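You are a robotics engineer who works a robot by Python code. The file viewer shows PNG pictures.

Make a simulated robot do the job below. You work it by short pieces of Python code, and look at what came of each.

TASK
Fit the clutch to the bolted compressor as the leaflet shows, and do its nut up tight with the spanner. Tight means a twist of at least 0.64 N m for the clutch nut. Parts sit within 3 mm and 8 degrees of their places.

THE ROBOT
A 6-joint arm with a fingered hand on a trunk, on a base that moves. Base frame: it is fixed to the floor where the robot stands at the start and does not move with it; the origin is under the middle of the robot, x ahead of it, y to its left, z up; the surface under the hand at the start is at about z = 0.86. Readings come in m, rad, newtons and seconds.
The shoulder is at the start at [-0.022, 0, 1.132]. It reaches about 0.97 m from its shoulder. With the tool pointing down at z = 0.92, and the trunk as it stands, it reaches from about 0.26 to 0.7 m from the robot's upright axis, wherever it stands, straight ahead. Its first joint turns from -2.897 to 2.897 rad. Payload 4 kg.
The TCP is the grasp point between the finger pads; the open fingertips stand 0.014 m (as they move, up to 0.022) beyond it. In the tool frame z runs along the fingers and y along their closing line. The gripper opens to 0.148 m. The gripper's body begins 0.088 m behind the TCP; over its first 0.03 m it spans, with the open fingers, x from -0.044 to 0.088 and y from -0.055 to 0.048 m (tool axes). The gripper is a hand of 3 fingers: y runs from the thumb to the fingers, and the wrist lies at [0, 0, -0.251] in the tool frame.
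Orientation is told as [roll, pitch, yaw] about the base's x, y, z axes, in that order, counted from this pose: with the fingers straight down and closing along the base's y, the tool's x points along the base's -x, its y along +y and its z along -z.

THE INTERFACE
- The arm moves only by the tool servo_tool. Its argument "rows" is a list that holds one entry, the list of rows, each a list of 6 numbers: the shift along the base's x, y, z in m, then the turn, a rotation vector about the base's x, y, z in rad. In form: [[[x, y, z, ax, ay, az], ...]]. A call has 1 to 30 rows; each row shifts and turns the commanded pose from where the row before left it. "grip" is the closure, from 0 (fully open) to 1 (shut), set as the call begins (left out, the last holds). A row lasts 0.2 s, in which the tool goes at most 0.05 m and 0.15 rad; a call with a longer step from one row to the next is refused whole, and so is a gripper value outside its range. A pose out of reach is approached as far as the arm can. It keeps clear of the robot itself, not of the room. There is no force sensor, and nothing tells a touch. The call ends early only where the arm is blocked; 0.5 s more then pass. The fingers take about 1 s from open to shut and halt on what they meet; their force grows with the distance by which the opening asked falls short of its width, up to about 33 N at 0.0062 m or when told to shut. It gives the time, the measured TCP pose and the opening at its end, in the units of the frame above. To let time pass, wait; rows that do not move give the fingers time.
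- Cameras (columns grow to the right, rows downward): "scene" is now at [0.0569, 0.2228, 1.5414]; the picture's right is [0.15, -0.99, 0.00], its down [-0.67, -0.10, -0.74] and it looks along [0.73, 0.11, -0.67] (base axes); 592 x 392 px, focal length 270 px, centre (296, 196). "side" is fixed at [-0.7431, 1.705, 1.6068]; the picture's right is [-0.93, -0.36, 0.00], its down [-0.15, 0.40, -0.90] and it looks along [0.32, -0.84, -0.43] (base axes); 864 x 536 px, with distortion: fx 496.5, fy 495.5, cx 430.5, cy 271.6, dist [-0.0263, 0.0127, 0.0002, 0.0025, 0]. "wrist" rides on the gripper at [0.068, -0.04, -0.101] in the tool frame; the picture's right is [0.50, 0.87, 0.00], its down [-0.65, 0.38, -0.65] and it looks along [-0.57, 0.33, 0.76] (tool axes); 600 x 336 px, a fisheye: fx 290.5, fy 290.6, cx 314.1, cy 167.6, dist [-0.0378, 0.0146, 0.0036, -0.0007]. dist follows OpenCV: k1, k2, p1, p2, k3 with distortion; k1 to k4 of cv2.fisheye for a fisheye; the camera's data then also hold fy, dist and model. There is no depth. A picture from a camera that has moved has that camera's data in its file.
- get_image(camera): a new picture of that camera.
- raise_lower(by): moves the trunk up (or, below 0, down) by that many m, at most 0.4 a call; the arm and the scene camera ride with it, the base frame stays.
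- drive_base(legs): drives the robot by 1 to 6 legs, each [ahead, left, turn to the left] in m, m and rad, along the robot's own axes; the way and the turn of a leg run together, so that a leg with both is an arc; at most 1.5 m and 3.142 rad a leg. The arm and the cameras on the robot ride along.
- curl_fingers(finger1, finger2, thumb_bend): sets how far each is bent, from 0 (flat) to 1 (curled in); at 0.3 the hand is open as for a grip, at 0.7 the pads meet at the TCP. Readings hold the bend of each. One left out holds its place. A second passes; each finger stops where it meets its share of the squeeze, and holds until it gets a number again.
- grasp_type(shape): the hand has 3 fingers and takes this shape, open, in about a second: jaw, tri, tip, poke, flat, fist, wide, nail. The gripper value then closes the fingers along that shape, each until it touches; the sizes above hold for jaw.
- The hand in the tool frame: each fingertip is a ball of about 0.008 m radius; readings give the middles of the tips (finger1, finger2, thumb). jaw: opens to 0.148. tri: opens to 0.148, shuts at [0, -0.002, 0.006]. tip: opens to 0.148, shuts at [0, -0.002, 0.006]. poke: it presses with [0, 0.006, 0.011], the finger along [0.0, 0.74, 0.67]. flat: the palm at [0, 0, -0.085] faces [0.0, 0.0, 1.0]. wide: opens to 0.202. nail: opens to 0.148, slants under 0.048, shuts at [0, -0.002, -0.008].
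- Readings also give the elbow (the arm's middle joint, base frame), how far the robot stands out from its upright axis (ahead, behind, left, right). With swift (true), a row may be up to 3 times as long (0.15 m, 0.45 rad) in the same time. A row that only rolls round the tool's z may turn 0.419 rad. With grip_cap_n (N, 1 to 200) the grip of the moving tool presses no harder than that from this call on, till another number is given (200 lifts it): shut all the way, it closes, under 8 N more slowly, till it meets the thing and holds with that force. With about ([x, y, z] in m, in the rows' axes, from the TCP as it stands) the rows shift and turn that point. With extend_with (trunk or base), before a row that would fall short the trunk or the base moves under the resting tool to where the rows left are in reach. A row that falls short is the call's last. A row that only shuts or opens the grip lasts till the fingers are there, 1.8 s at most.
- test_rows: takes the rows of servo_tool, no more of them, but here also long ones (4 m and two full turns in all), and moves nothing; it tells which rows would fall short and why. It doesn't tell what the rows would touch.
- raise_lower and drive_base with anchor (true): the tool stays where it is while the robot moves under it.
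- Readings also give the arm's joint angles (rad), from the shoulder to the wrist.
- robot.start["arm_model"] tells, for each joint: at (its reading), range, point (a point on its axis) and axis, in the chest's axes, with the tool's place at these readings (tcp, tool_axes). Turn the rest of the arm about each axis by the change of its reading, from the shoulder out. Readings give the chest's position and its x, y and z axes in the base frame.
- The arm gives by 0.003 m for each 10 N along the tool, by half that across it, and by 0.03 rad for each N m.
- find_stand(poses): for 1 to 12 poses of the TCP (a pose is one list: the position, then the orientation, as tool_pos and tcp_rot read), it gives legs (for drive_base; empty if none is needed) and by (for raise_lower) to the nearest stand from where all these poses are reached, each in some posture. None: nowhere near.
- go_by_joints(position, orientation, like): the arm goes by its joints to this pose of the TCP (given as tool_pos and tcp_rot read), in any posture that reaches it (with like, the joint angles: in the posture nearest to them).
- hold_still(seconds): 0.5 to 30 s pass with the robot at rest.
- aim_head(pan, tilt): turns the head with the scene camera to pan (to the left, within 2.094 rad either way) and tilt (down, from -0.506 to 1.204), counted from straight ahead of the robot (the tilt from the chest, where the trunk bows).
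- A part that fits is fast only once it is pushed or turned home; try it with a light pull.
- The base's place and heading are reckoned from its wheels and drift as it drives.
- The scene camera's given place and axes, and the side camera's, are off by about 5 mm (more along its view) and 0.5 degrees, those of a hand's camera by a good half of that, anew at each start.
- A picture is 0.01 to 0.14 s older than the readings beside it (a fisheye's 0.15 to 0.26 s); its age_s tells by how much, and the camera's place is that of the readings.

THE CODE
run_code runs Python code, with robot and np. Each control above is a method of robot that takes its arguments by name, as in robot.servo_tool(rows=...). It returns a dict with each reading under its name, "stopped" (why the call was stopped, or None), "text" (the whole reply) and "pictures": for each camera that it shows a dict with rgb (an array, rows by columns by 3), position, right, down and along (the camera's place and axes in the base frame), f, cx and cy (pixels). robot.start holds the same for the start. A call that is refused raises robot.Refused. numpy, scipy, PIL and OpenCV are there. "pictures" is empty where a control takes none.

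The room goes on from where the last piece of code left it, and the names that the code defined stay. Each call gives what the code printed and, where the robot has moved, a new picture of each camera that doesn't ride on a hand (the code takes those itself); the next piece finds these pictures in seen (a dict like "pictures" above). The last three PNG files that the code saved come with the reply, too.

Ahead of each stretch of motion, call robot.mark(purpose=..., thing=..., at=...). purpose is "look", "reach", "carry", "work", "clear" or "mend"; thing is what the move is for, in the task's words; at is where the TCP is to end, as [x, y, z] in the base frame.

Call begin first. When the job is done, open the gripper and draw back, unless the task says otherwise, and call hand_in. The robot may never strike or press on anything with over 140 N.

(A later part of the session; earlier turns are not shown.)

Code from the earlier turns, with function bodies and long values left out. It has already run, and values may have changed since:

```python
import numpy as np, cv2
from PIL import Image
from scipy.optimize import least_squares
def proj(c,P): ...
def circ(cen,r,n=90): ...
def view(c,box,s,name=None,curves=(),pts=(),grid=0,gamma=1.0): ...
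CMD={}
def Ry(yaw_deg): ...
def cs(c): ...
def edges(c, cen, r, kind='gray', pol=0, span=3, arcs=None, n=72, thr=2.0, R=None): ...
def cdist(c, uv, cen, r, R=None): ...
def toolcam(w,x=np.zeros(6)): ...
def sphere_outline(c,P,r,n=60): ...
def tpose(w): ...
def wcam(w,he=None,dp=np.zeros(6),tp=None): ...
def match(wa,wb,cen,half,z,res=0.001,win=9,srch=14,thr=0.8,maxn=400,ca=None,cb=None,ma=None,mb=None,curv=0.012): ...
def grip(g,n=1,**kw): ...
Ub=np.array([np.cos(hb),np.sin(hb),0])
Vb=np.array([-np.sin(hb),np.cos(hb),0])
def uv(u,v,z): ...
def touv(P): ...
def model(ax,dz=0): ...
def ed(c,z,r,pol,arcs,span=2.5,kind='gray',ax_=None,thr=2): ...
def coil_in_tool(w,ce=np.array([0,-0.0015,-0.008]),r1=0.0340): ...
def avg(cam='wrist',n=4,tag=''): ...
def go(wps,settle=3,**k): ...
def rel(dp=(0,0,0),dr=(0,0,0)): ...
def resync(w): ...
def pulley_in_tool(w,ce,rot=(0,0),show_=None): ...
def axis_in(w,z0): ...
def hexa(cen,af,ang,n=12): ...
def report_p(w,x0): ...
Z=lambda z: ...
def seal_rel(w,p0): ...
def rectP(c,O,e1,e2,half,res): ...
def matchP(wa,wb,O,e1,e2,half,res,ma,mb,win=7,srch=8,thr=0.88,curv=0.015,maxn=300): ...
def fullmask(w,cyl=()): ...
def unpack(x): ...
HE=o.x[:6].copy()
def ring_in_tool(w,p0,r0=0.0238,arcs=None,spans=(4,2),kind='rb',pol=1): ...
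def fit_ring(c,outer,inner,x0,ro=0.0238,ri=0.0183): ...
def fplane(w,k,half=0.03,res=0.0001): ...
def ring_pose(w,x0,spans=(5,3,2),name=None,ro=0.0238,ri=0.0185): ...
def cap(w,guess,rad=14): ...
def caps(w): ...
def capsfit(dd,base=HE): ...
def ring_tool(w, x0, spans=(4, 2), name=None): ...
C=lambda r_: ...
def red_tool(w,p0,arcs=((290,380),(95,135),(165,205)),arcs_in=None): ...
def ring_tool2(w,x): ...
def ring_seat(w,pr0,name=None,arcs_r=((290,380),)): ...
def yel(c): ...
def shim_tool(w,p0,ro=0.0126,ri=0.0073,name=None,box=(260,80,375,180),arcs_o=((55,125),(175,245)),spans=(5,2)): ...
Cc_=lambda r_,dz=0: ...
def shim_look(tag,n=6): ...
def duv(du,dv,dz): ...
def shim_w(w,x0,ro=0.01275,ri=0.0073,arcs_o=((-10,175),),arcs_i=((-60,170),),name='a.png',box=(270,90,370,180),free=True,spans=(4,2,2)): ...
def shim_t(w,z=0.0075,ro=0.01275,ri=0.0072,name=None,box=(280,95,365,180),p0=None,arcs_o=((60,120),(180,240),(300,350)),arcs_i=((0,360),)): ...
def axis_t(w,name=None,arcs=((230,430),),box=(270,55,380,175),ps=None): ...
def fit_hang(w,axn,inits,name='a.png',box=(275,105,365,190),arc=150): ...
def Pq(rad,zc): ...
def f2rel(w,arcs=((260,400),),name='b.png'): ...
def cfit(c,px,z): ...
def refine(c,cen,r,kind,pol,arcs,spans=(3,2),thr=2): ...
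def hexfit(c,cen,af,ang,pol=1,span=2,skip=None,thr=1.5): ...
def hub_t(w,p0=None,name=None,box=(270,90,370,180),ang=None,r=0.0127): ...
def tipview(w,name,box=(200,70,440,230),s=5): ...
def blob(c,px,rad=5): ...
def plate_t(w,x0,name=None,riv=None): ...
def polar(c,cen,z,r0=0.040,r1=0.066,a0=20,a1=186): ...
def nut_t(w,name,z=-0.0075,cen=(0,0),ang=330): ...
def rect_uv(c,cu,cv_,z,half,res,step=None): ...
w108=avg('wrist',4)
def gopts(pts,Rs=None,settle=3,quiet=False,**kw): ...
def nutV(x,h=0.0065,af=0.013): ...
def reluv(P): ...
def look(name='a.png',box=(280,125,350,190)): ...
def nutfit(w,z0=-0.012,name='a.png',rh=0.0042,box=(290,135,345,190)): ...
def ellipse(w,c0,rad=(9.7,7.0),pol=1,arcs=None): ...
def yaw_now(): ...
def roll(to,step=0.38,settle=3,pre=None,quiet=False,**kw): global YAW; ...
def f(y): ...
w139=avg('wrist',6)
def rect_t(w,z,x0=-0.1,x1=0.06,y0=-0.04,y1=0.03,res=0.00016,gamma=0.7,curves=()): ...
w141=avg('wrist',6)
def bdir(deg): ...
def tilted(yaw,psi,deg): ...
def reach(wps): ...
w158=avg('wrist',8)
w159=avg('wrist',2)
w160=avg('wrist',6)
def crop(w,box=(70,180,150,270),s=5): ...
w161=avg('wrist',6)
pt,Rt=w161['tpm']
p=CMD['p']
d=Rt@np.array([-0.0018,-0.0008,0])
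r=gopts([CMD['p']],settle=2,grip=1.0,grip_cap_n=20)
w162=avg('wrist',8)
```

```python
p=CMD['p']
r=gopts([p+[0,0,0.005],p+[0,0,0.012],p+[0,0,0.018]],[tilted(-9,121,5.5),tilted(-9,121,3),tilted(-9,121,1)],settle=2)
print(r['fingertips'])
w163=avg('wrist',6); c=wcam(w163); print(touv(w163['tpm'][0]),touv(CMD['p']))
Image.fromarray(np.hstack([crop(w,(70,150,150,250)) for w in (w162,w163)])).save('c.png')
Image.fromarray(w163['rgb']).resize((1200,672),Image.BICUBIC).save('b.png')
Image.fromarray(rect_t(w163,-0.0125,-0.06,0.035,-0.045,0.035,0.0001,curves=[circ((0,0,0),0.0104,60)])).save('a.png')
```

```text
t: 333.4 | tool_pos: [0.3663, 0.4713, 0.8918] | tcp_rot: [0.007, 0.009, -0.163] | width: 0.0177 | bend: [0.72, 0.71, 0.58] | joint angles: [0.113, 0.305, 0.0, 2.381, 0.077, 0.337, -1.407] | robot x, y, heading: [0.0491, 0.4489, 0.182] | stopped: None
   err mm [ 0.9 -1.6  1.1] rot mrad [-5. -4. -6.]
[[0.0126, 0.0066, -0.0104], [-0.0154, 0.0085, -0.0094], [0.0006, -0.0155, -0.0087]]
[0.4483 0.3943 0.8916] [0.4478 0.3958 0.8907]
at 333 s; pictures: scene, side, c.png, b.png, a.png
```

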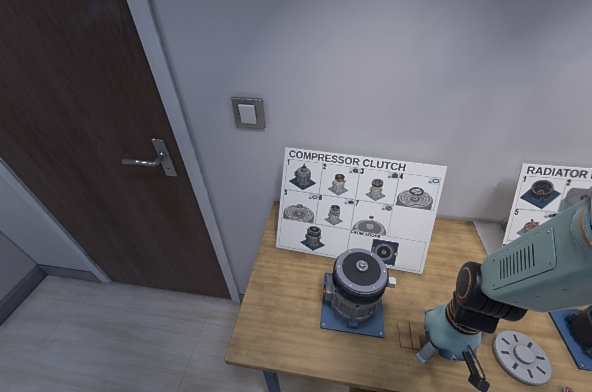

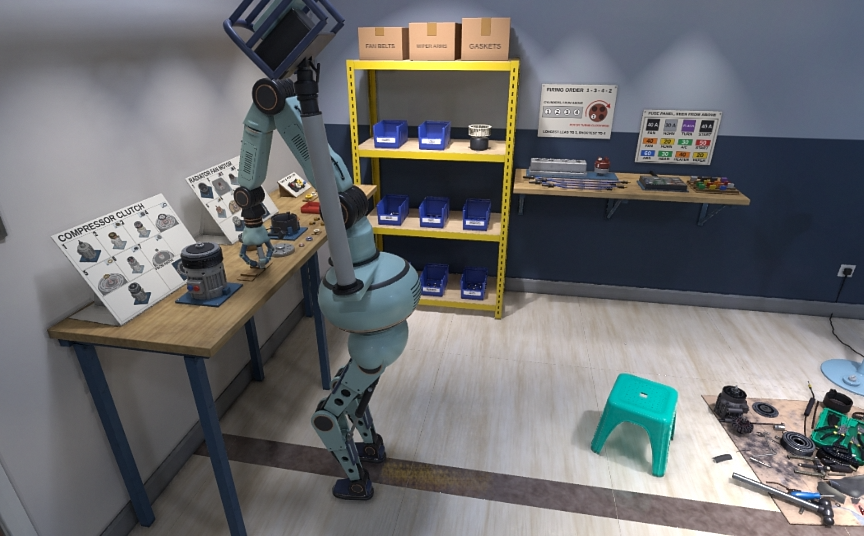

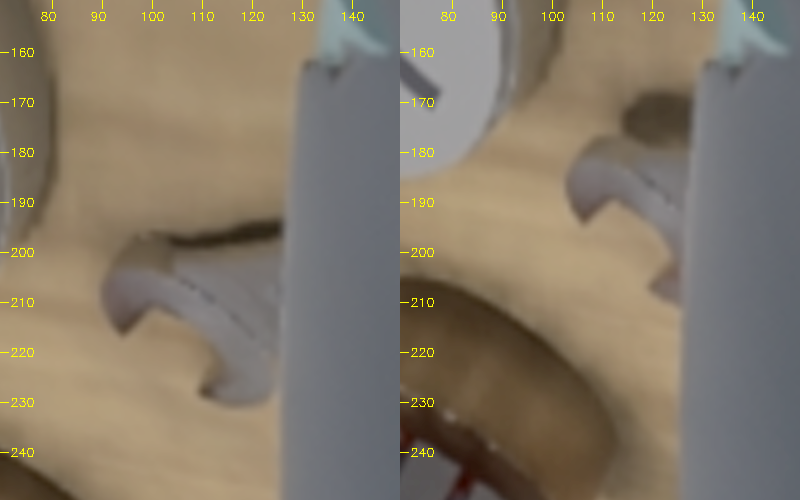

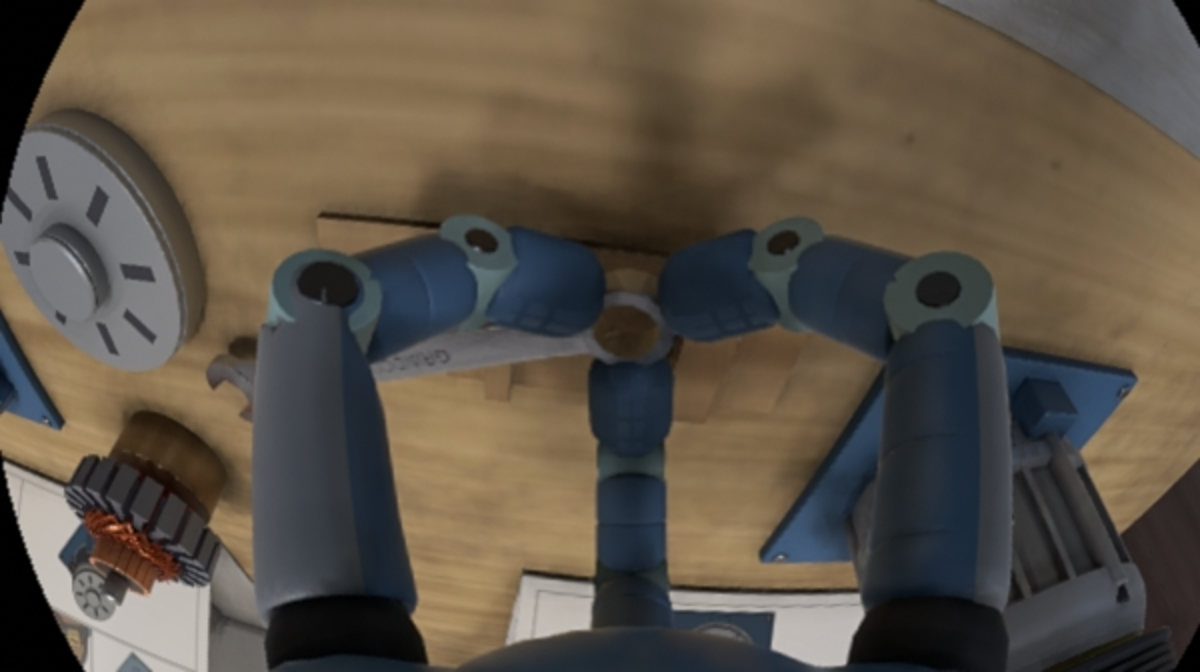

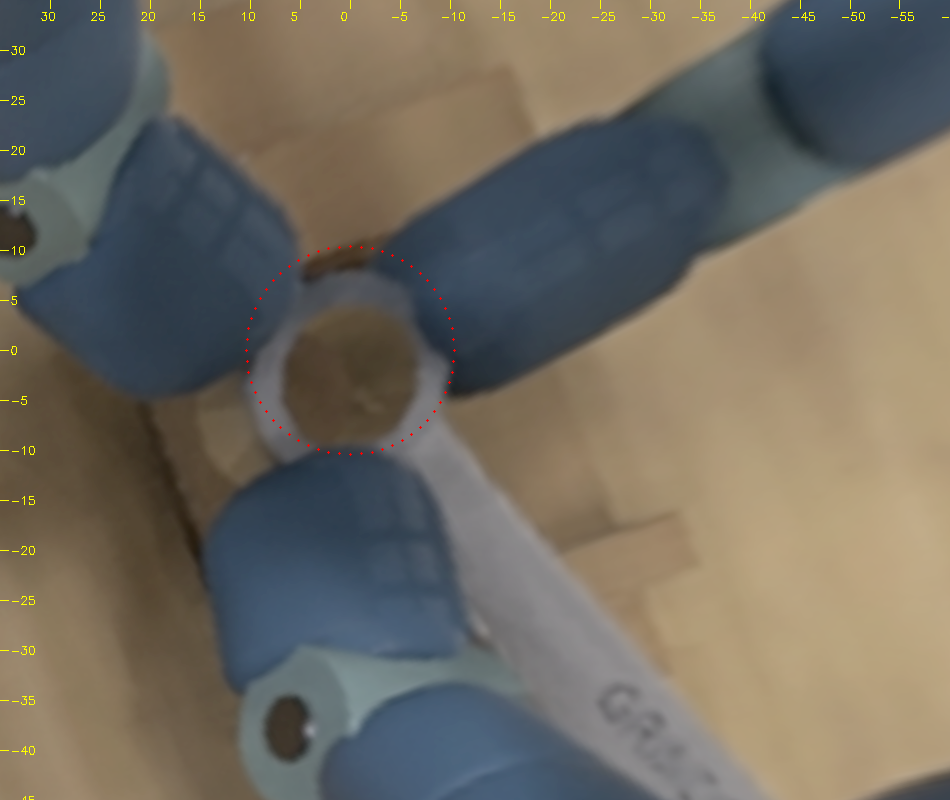

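```python
p=CMD['p']
r=gopts([p+[0,0,0.001],p+[0,0,0.002],p+[0,0,0.003],p+[0,0,0.004]],settle=2)
print(r['fingertips'])
w164=avg('wrist',6); c=wcam(w164); print(touv(w164['tpm'][0]),touv(CMD['p']))
Image.fromarray(np.hstack([crop(w,(70,150,150,250)) for w in (w163,w164)])).save('c.png')
Image.fromarray(rect_t(w164,-0.0125,-0.06,0.035,-0.045,0.035,0.0001,curves=[circ((0,0,0),0.0104,60)])).save('a.png')
```

```text
t: 334.6 | tool_pos: [0.366, 0.4717, 0.8942] | tcp_rot: [0.007, 0.009, -0.161] | width: 0.0172 | bend: [0.72, 0.71, 0.58] | joint angles: [0.115, 0.297, 0.0, 2.379, 0.073, 0.347, -1.407] | robot x, y, heading: [0.0491, 0.449, 0.182] | stopped: None
   err mm [ 0.6 -1.2 -0.5] rot mrad [-5. -4. -4.]
[[0.0126, 0.0066, -0.0104], [-0.0154, 0.0085, -0.0094], [0.0006, -0.0155, -0.0087]]
[0.4479 0.3945 0.8944] [0.4478 0.3958 0.8947]
at 335 s; pictures: scene, side, c.png, a.png
```

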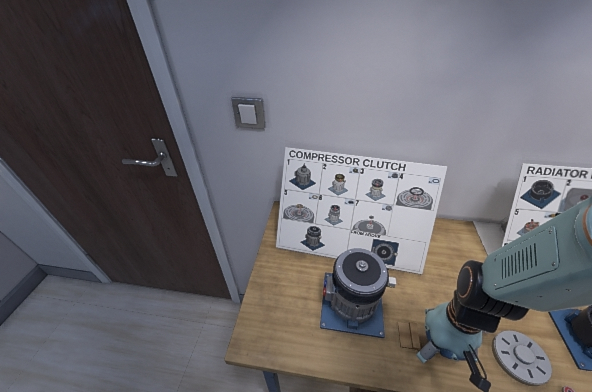

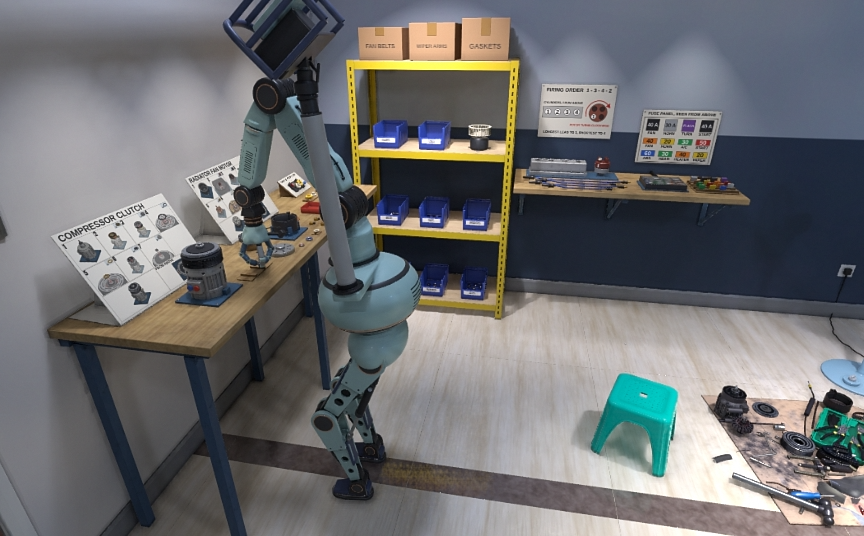

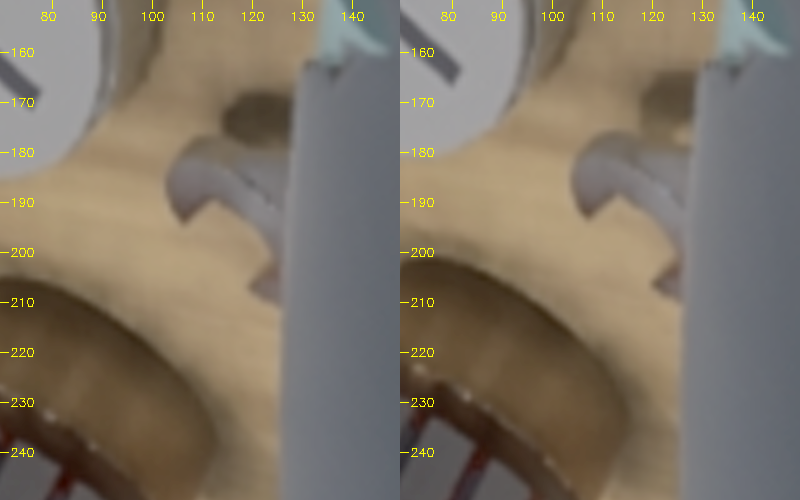

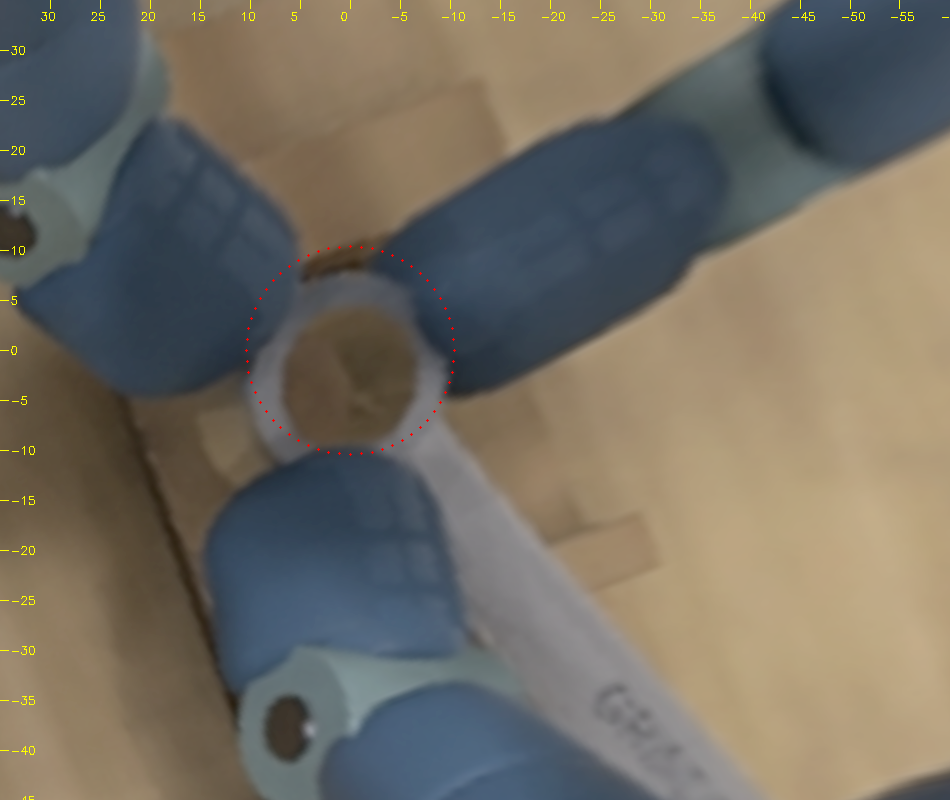

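```python
a=rect_t(w141,-0.0052,-0.095,-0.052,-0.024,0.017,0.00007,gamma=0.8)
b=rect_t(w139,0.8918-0.8649,-0.091,-0.048,-0.023,0.018,0.00007,gamma=0.8)
Image.fromarray(np.hstack([a[:585,:614],b[:585,:614]])).save('a.png')
Image.fromarray(rect_uv(wcam(w108),0.571,0.274,0.8652,0.02,0.00005)).save('b.png')
```

```text
at 335 s; pictures: a.png, b.png
```

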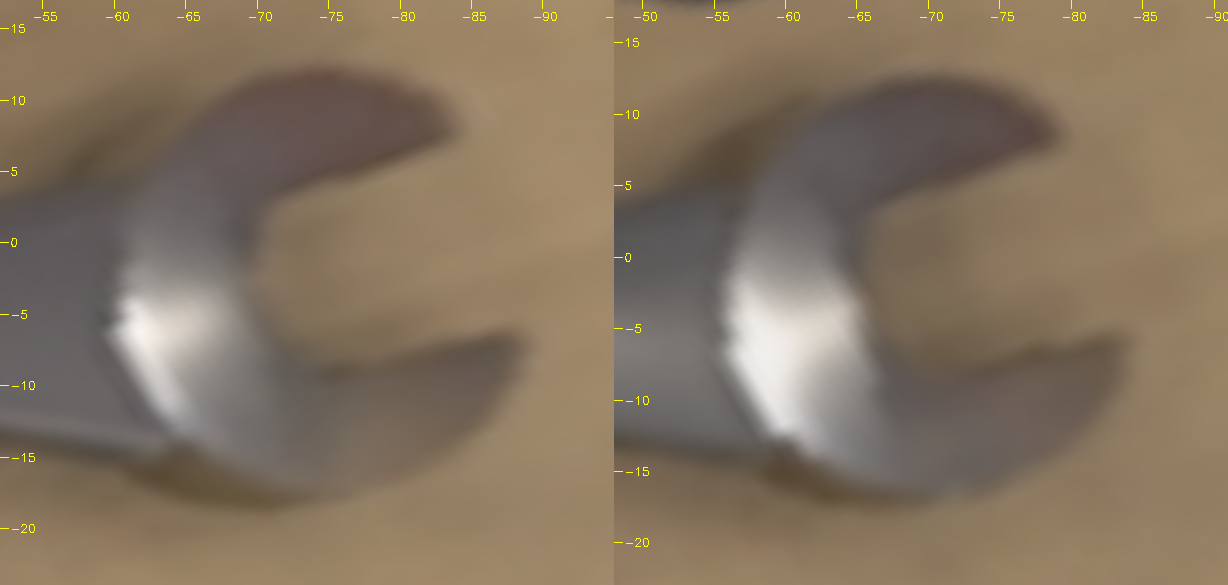

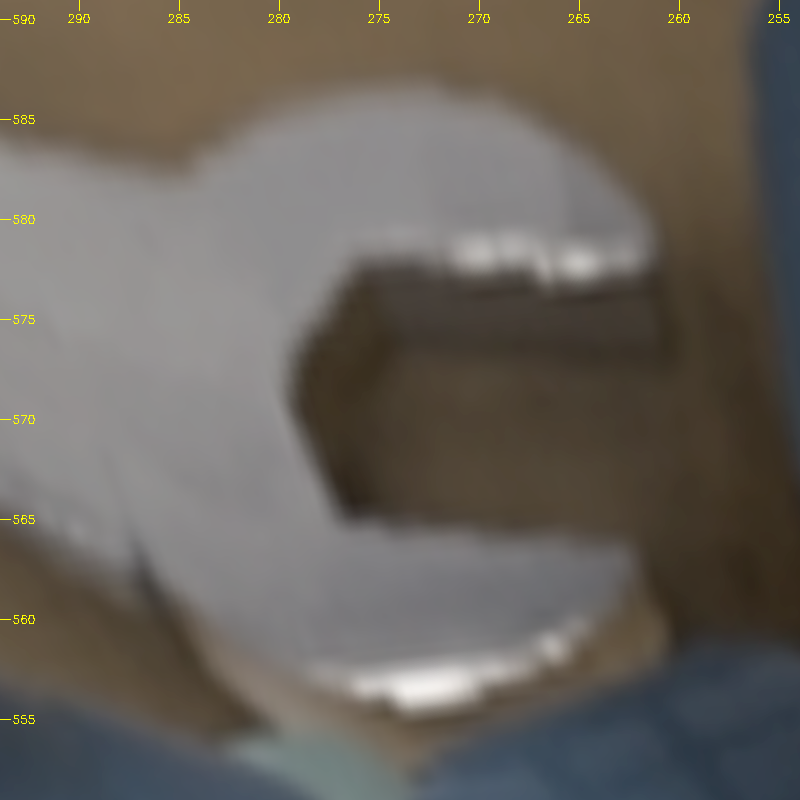

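```python
JC=np.array([0.1529,0.0032]); JA=np.radians(15.5)
def jaw2(ab):
    ab=np.atleast_2d(ab)*1e-3; return JC+np.c_[ab[:,0]*np.cos(JA)-ab[:,1]*np.sin(JA),ab[:,0]*np.sin(JA)+ab[:,1]*np.cos(JA)]
half=[(-7.5,0),(-4.5,6.8),(9.8,6.8),(9.8,8.3),(6,12),(2,14.2),(-2,14.9),(-6,14.3),(-10,12.5),(-13,10)]
def dens(P,n=6): P=np.array(P,float); return np.concatenate([np.linspace(P[i],P[i+1],n,endpoint=False) for i in range(len(P)-1)]+[P[-1:]])
HEAD=np.vstack([jaw2(dens(half)),jaw2(dens(half)*[1,-1])])
HND=np.vstack([dens([(0.011,0.0065),(0.025,0.0056),(0.10,0.006),(0.122,0.0068),(0.137,0.0088)],14),dens([(0.011,-0.0065),(0.025,-0.0056),(0.10,-0.006),(0.122,-0.0068),(0.139,-0.0088)],14)])
def z3(P,z): P=np.atleast_2d(P); return np.c_[P,np.full(len(P),z)]
def spR(x):
    """x: ring centre (tool), azimuth, droop, roll in deg -> spanner axes (s,t,up) in tool"""
    az,dr,ro=np.radians(x[3:6]); s=np.array([np.cos(az)*np.cos(dr),np.sin(az)*np.cos(dr),np.sin(dr)])
    up=np.array([0,0,-1.]); up=up-s*(up@s); up/=np.linalg.norm(up); t=np.cross(up,s)
    return np.c_[s,t*np.cos(ro)+up*np.sin(ro),up*np.cos(ro)-t*np.sin(ro)]
def spP(x,P): return np.atleast_2d(P)@spR(x).T+x[:3]
def spcurves(x): return [spP(x,z3(HEAD,0.0027)),spP(x,z3(HND,0.0021)),spP(x,circ((0,0,0.00425),0.0104,50)),spP(x,circ((0,0,0.00425),0.0072,40))]
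TA=z3(jaw2([(9.8,7.2)]),0.0027); TB=z3(jaw2([(9.8,-7.2)]),0.0027); GP=np.array([[0.0513,0.0002,0.0021]])
def spfit(w,obs,x0,prior=(0.7e-3,0.7e-3,1.5e-3,20,20,4)):
    tc=toolcam(w,HE); x0=np.array(x0,float)
    def f(x): return np.r_[np.concatenate([(proj(tc,spP(x,P))[0]-q)/0.5 for P,q in obs]),(x-x0)/np.array(prior)]
    o=least_squares(f,x0,x_scale=[1e-3]*3+[1]*3); print('fit',(o.x[:3]*1000).round(1),o.x[3:].round(1),'res',(o.fun[:-6]*0.5).round(1)); return o.x
tc=toolcam(w164,HE); RT=np.array([[0,0,0.00425]])
def app(w,x,y,z): return proj(toolcam(w,HE),np.array([[x,y,z]]))[0]
x164=spfit(w164,[(TB,(107.3,193.3)),(TA,(120,206.3)),(RT,app(w164,0.0001,-0.0026,-0.0125)),(GP,app(w164,-0.0268,-0.0363,-0.0125))],[-0.0007,-0.0001,-0.006,222,7,0])
x162=spfit(w162,[(TB,(94.3,216.3)),(TA,(109.5,228)),(RT,app(w162,0.0,-0.0009,-0.0125)),(GP,app(w162,-0.0338,-0.034,-0.0125))],[-0.0009,0.0001,-0.0066,222,0,0])
Image.fromarray(np.vstack([view(toolcam(w,HE),(80,130,350,240),4,None,gamma=0.7,grid=20,curves=spcurves(x)) for w,x in ((w162,x162),(w164,x164))])).save('a.png')
for w,x in ((w162,x162),(w164,x164)):
    pt,Rt=w['tpm']; print([touv(pt+Rt@spP(x,P)[0]).round(4) for P in (TA,TB,z3(JC,0),np.zeros(3))])
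```

```text
fit [-1.1 -1.2 -6.2] [222.3   8.2   3.2] res [-0.2 -0.   0.1 -0.2  0.1 -0.2  0.3  0.4]
fit [-1.7  0.5 -5.6] [222.6   0.3  -0.4] res [ 0.3  0.   0.   0.   0.7 -0.1 -1.  -0.1]
[array([0.5367, 0.2576, 0.8643]), array([0.5262, 0.2478, 0.8641]), array([0.5246, 0.26  , 0.8626]), array([0.4513, 0.3932, 0.879 ])]
[array([0.5334, 0.2579, 0.8791]), array([0.5228, 0.2482, 0.8777]), array([0.5214, 0.2606, 0.8771]), array([0.4485, 0.393 , 0.9006])]
at 335 s; pictures: a.png
```

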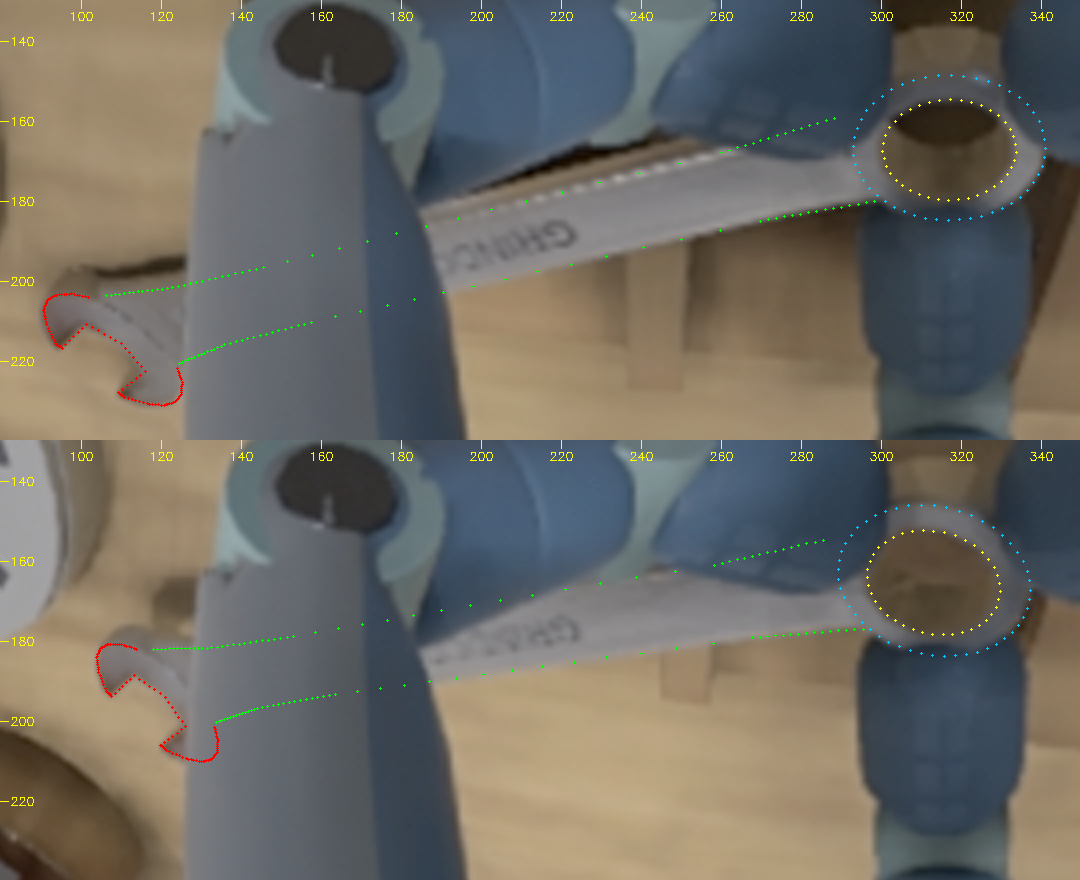

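```python
AXN=np.array([0.4252,0.6564,0.]); HUBZ=1.0322
def jawpose(x,tp):
    pt,Rt=tp; c_=pt+Rt@spP(x,z3(JC,0))[0]; a_=Rt@spR(x)@np.array([np.cos(JA),np.sin(JA),0])
    return c_,np.degrees(np.arctan2(a_@Vb,a_@Ub)),np.degrees(np.arcsin(a_[2]))
def handfor(x,jc,az,Rtilt=np.eye(3)):
    yw=0
    for i in range(3): yw+=az-jawpose(x,(np.zeros(3),Rtilt@Ry(yw)))[1]
    Rr=Rtilt@Ry(yw); return jc-Rr@spP(x,z3(JC,0))[0],Rr,yw
NA=-58.4
ph_,Rh,yw=handfor(x164,AXN-bdir(NA)*0.026+[0,0,1.045],NA); print(touv(ph_),yw)
robot.mark(purpose='carry',thing='spanner',at=list(map(float,ph_+bdir(NA)*0.026-[0,0,0.03])))
p=CMD['p']; uh,vh=touv(ph_)[:2]
wps=[(uv(0.452,0.398,0.98),Ry(-11)),(uv(0.458,0.425,1.07),Ry(-13)),(uv(0.468,0.52,1.098),Ry(-16)),(uv(uh,vh-0.012,1.098),Ry(yw)),(uv(uh,vh,1.085),Ry(yw)),(ph_,Rh)]
if reach(wps):
    r=go(wps,v=0.036,w=0.1); YAW=yw
    print(r['fingertips'])
    w165=avg('wrist',6); c=wcam(w165); print(touv(w165['tpm'][0]),touv(CMD['p']))
    Image.fromarray(w165['rgb']).resize((1200,672),Image.BICUBIC).save('b.png')
    view(toolcam(w165,HE),(50,140,150,240),10,'a.png',gamma=0.7,grid=5,curves=spcurves(x164))
    Image.fromarray(rect_t(w165,-0.0125,-0.06,0.035,-0.045,0.035,0.0001,curves=[circ((0,0,0),0.0104,60)])).save('c.png')
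```

```text
[0.4822 0.7331 1.0605] -20.884578736815584
every row is in reach
t: 338.5 | tool_pos: [0.3379, 0.808, 1.061] | tcp_rot: [-0.001, -0.001, -0.365] | width: 0.0156 | bend: [0.73, 0.72, 0.59] | joint angles: [-0.719, 0.265, 0.0, 1.791, -0.101, 0.995, -0.251] | robot x, y, heading: [0.0491, 0.4489, 0.182] | stopped: None
   err mm [ 2.  -2.7  0.5] rot mrad [-1. -1. -0.]
[[0.0106, 0.0053, -0.0096], [-0.0149, 0.0063, -0.0085], [0.0006, -0.0155, -0.0087]]
[0.4844 0.7303 1.0609] [0.4822 0.7331 1.0605]
at 339 s; pictures: scene, side, b.png, a.png, c.png
```

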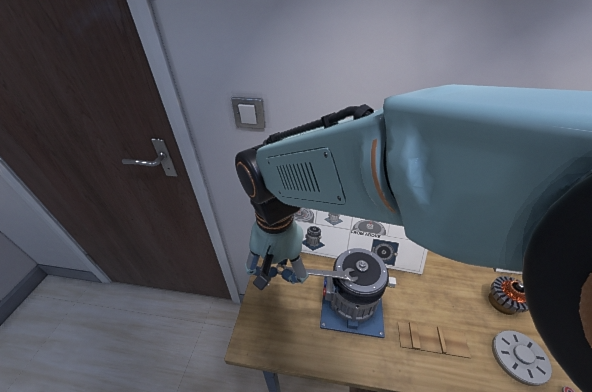

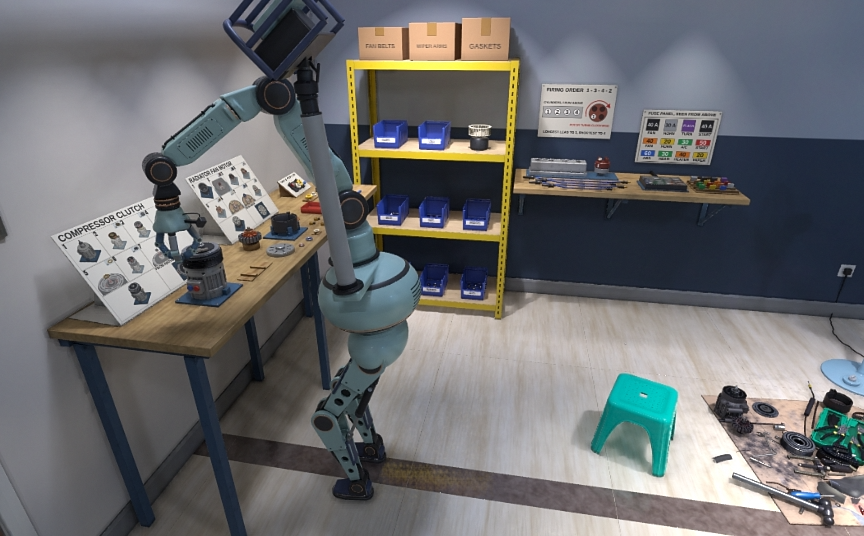

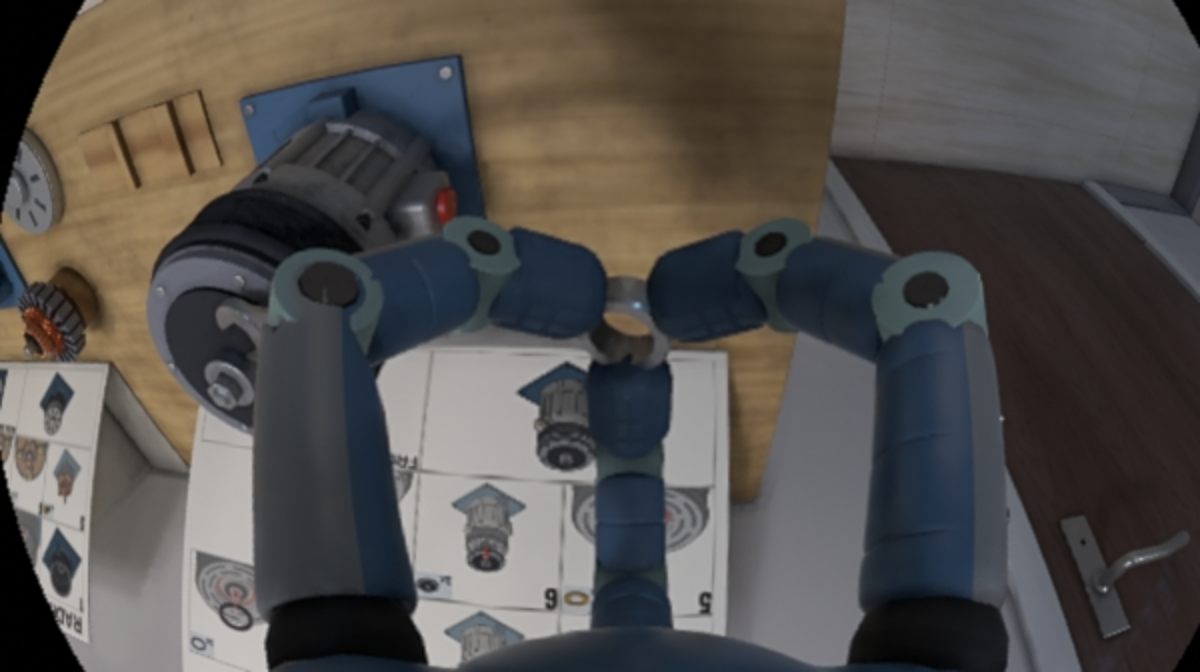

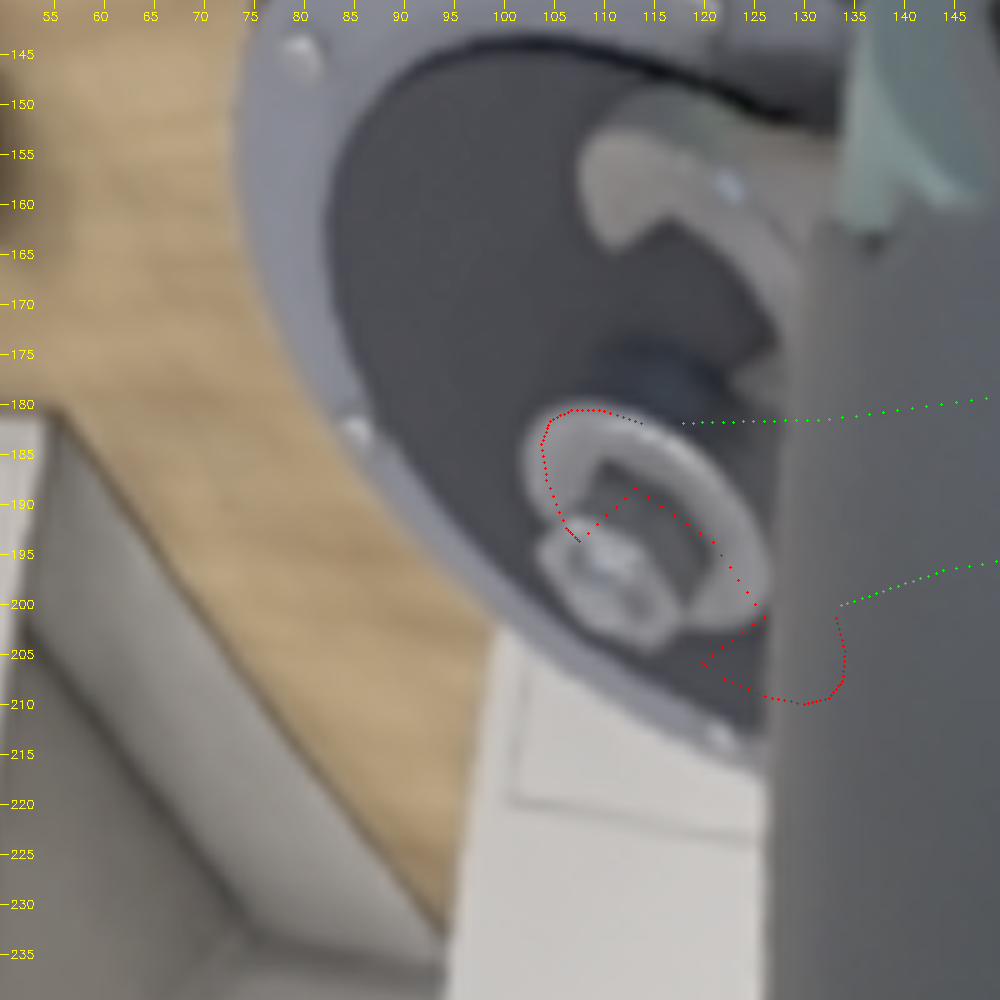

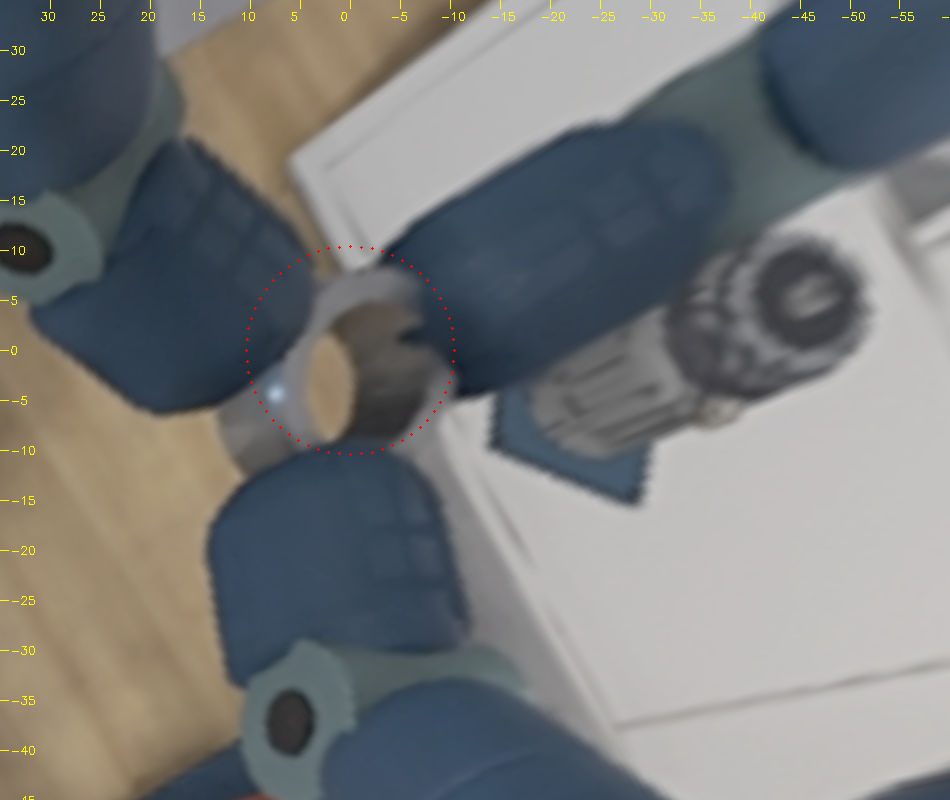

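```python
w166=avg('wrist',12); wcam(w166)
x166=spfit(w166,[(TB,(111,164.7)),(TA,(122.5,177.3)),(RT,app(w166,-0.0020,-0.0026,-0.0125))],[-0.0012,-0.0013,-0.006,224,14,3],prior=(1e-3,1e-3,2e-3,20,20,6))
pt,Rt=w166['tpm']; print([touv(pt+Rt@spP(x166,P)[0]).round(4) for P in (TA,TB,z3(JC,0),np.zeros(3))], jawpose(x166,w166['tpm'])[1:],touv(AXN))
c=wcam(w166); tc=toolcam(w166,HE)
view(tc,(280,125,350,195),14,'a.png',gamma=0.6,grid=5,curves=spcurves(x166)[2:]+[sphere_outline(tc,np.array(t),0.008) for t in w166['tips']])
sw=[pt+C@Rt.T for C in spcurves(x166)]
view(c,(65,120,150,225),10,'b.png',gamma=0.7,grid=5,curves=sw[:1]+[circ(AXN+[0,0,HUBZ],0.0123,50),circ(AXN+[0,0,1.0227],0.0414,120),hexa(AXN+[0,0,1.0398],0.013,42.4)])
s_=cs(seen['scene']); view(s_,(280,240,400,310),9,'c.png',gamma=0.8,grid=10,curves=sw+[circ(AXN+[0,0,HUBZ],0.0123,30)])
```

```text
fit [-1.8 -1.4 -7.5] [226.9  15.3  -0.7] res [-0.2 -0.3  0.2  0.3  0.  -0.1]
[array([0.5286, 0.5783, 1.0288]), array([0.5157, 0.5718, 1.028 ]), array([0.5176, 0.5841, 1.0283]), array([0.4851, 0.7281, 1.0684])] (np.float64(-62.49403616187542), np.float64(-14.79350721240166)) [0.541  0.5648 0.    ]
at 339 s; pictures: a.png, b.png, c.png
```

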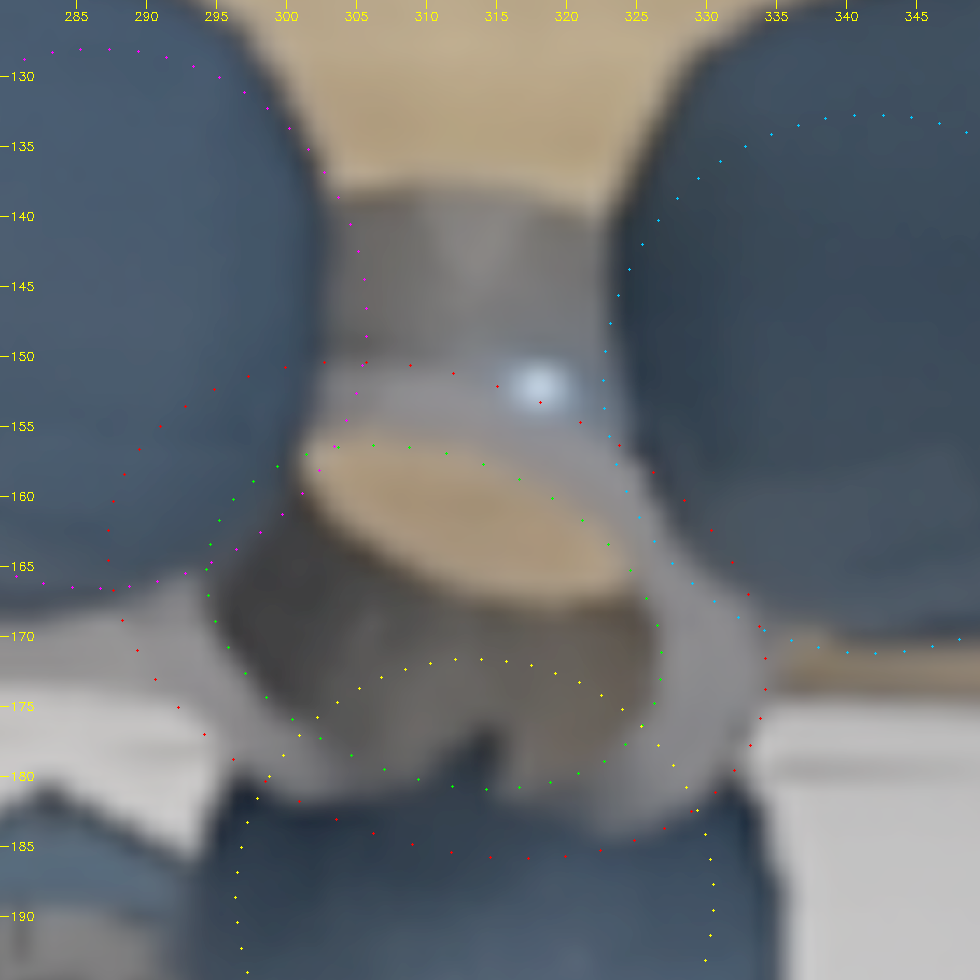

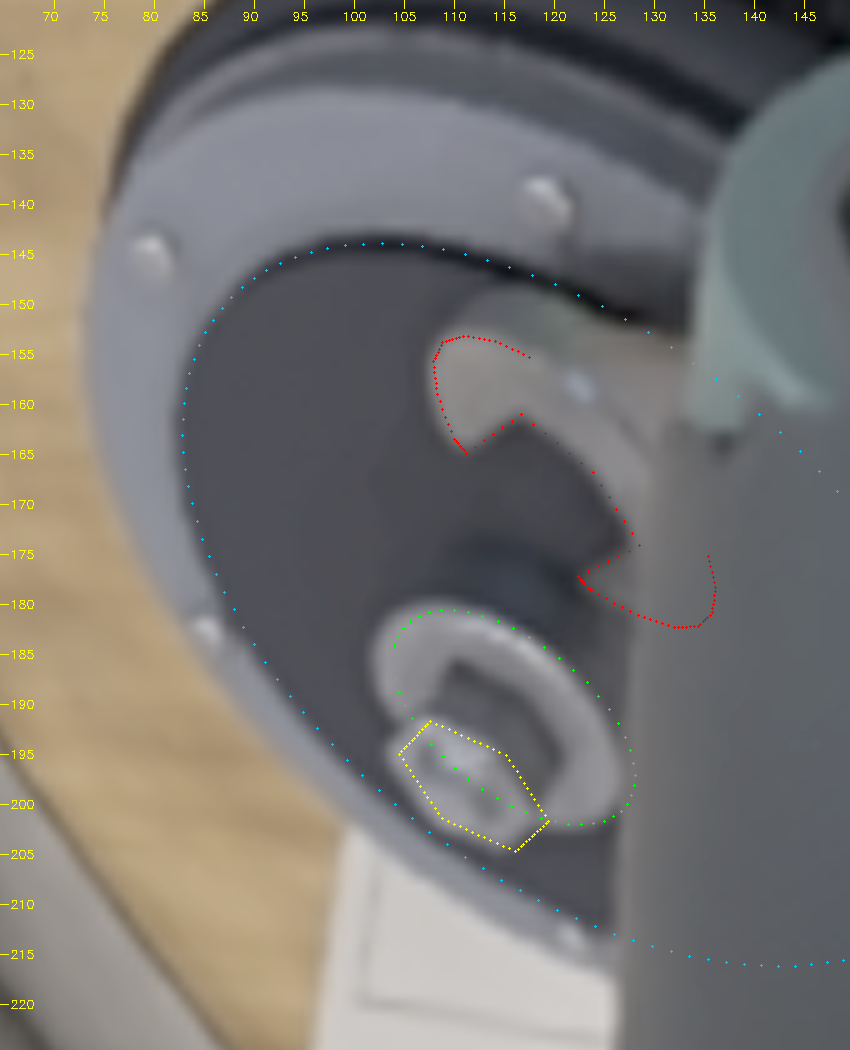

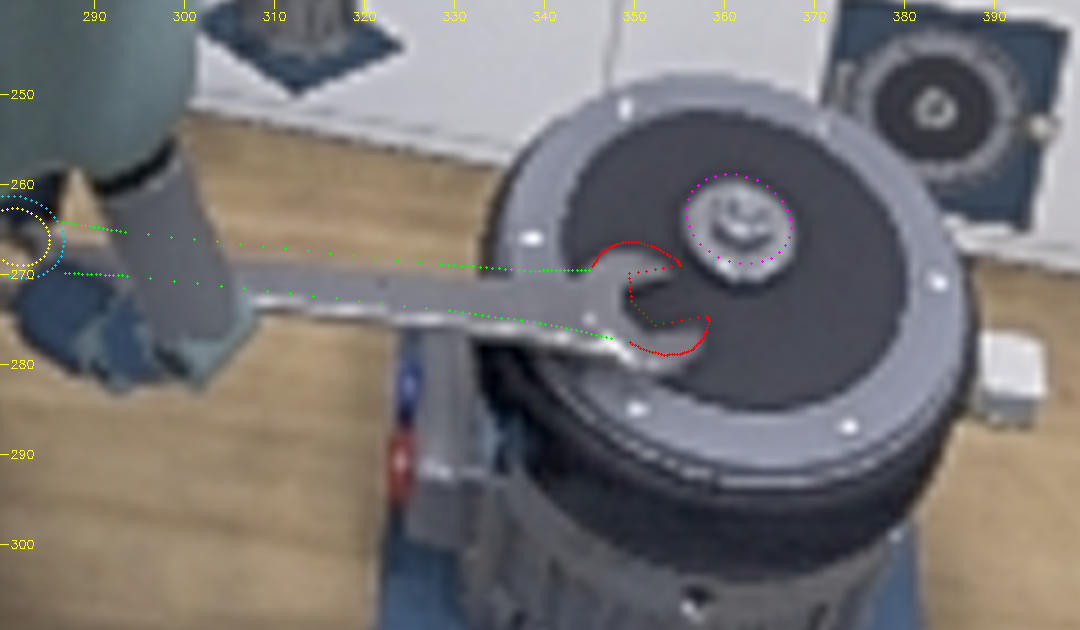

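```python
def hubfit(w,arcs_disc=[(100,330)],arcs_hub=[(60,330)],name=None,box=(65,120,150,225),extra=()):
    c=wcam(w); cen=AXN.copy()
    for sp in (3,2):
        e1=edges(c,cen+[0,0,1.0227],0.0414,'gray',1,sp,arcs_disc,thr=2); e2=edges(c,cen+[0,0,HUBZ],0.0123,'gray',-1,sp,arcs_hub,thr=2)
        e1=e1[e1[:,0]<124] if len(e1) else e1; e2=e2[e2[:,0]<125] if len(e2) else e2
        def f(y): return np.r_[cdist(c,e1,np.r_[y[:2],1.0227+y[2]],0.0414),cdist(c,e2,np.r_[y[:2],HUBZ+y[2]],0.0123),y[2]/0.0004]
        o=least_squares(f,np.r_[cen[:2],0],loss='soft_l1',f_scale=0.3,x_scale=1e-3); cen=np.r_[o.x[:2],0]
    print('hub uv',touv(cen)[:2].round(4),'dz',round(o.x[2]*1000,2),len(e1),len(e2),np.median(np.abs(o.fun)).round(2))
    if name: view(c,box,10,name,gamma=0.7,grid=5,curves=list(extra)+[circ(cen+[0,0,HUBZ],0.0123,50),circ(cen+[0,0,1.0227],0.0414,120),hexa(cen+[0,0,1.0398],0.013,42.4)])
    return cen
hb=hubfit(w166,name='a.png',extra=sw[:1])
```

```text
hub uv [0.5402 0.5636] dz 0.04 35 47 0.24
at 339 s; pictures: a.png
```

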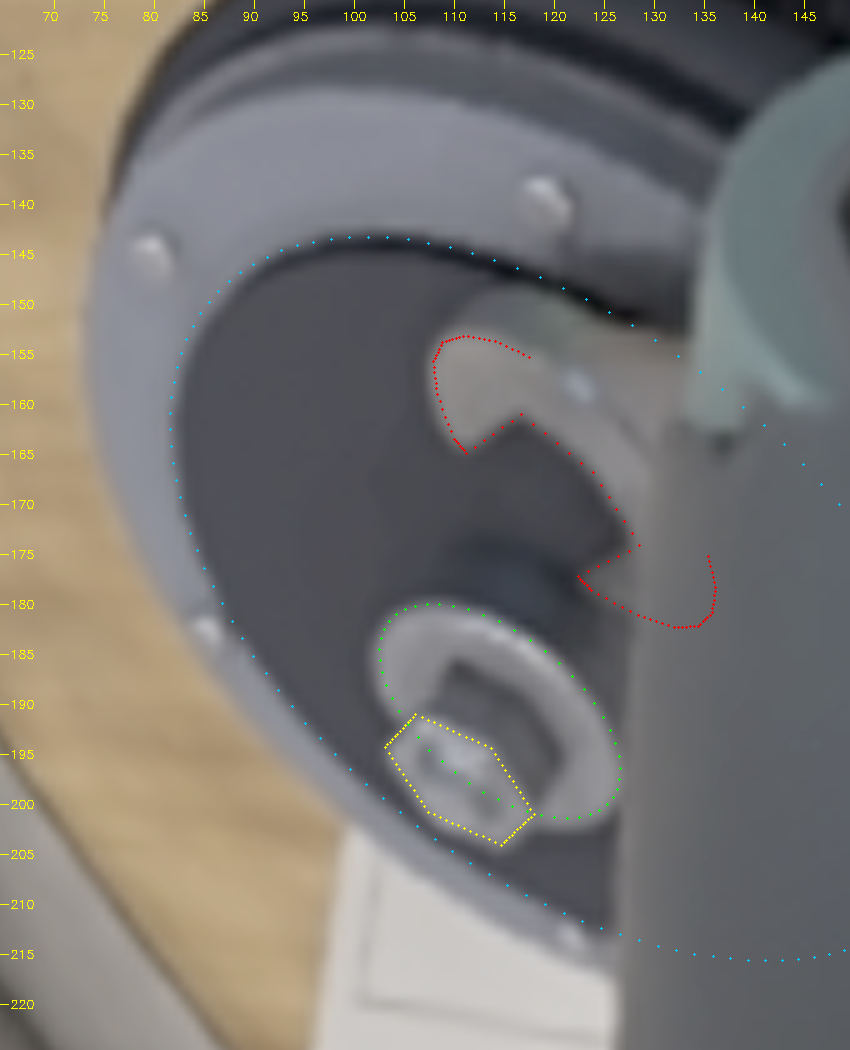

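```python
w167=avg('wrist',6); wcam(w167); tc=toolcam(w167,HE)
view(tc,(0,0,600,336),2,'a.png',gamma=0.7,grid=20)
view(tc,(60,120,200,260),7,'b.png',gamma=0.7,grid=10,curves=spcurves(x166))
s=avg('scene',4); view(cs(s),(0,0,592,392),2,'c.png',gamma=0.8,grid=20)
print(touv(w167['tpm'][0]))
```

```text
[0.4844 0.7303 1.0609]
at 339 s; pictures: a.png, b.png, c.png
```

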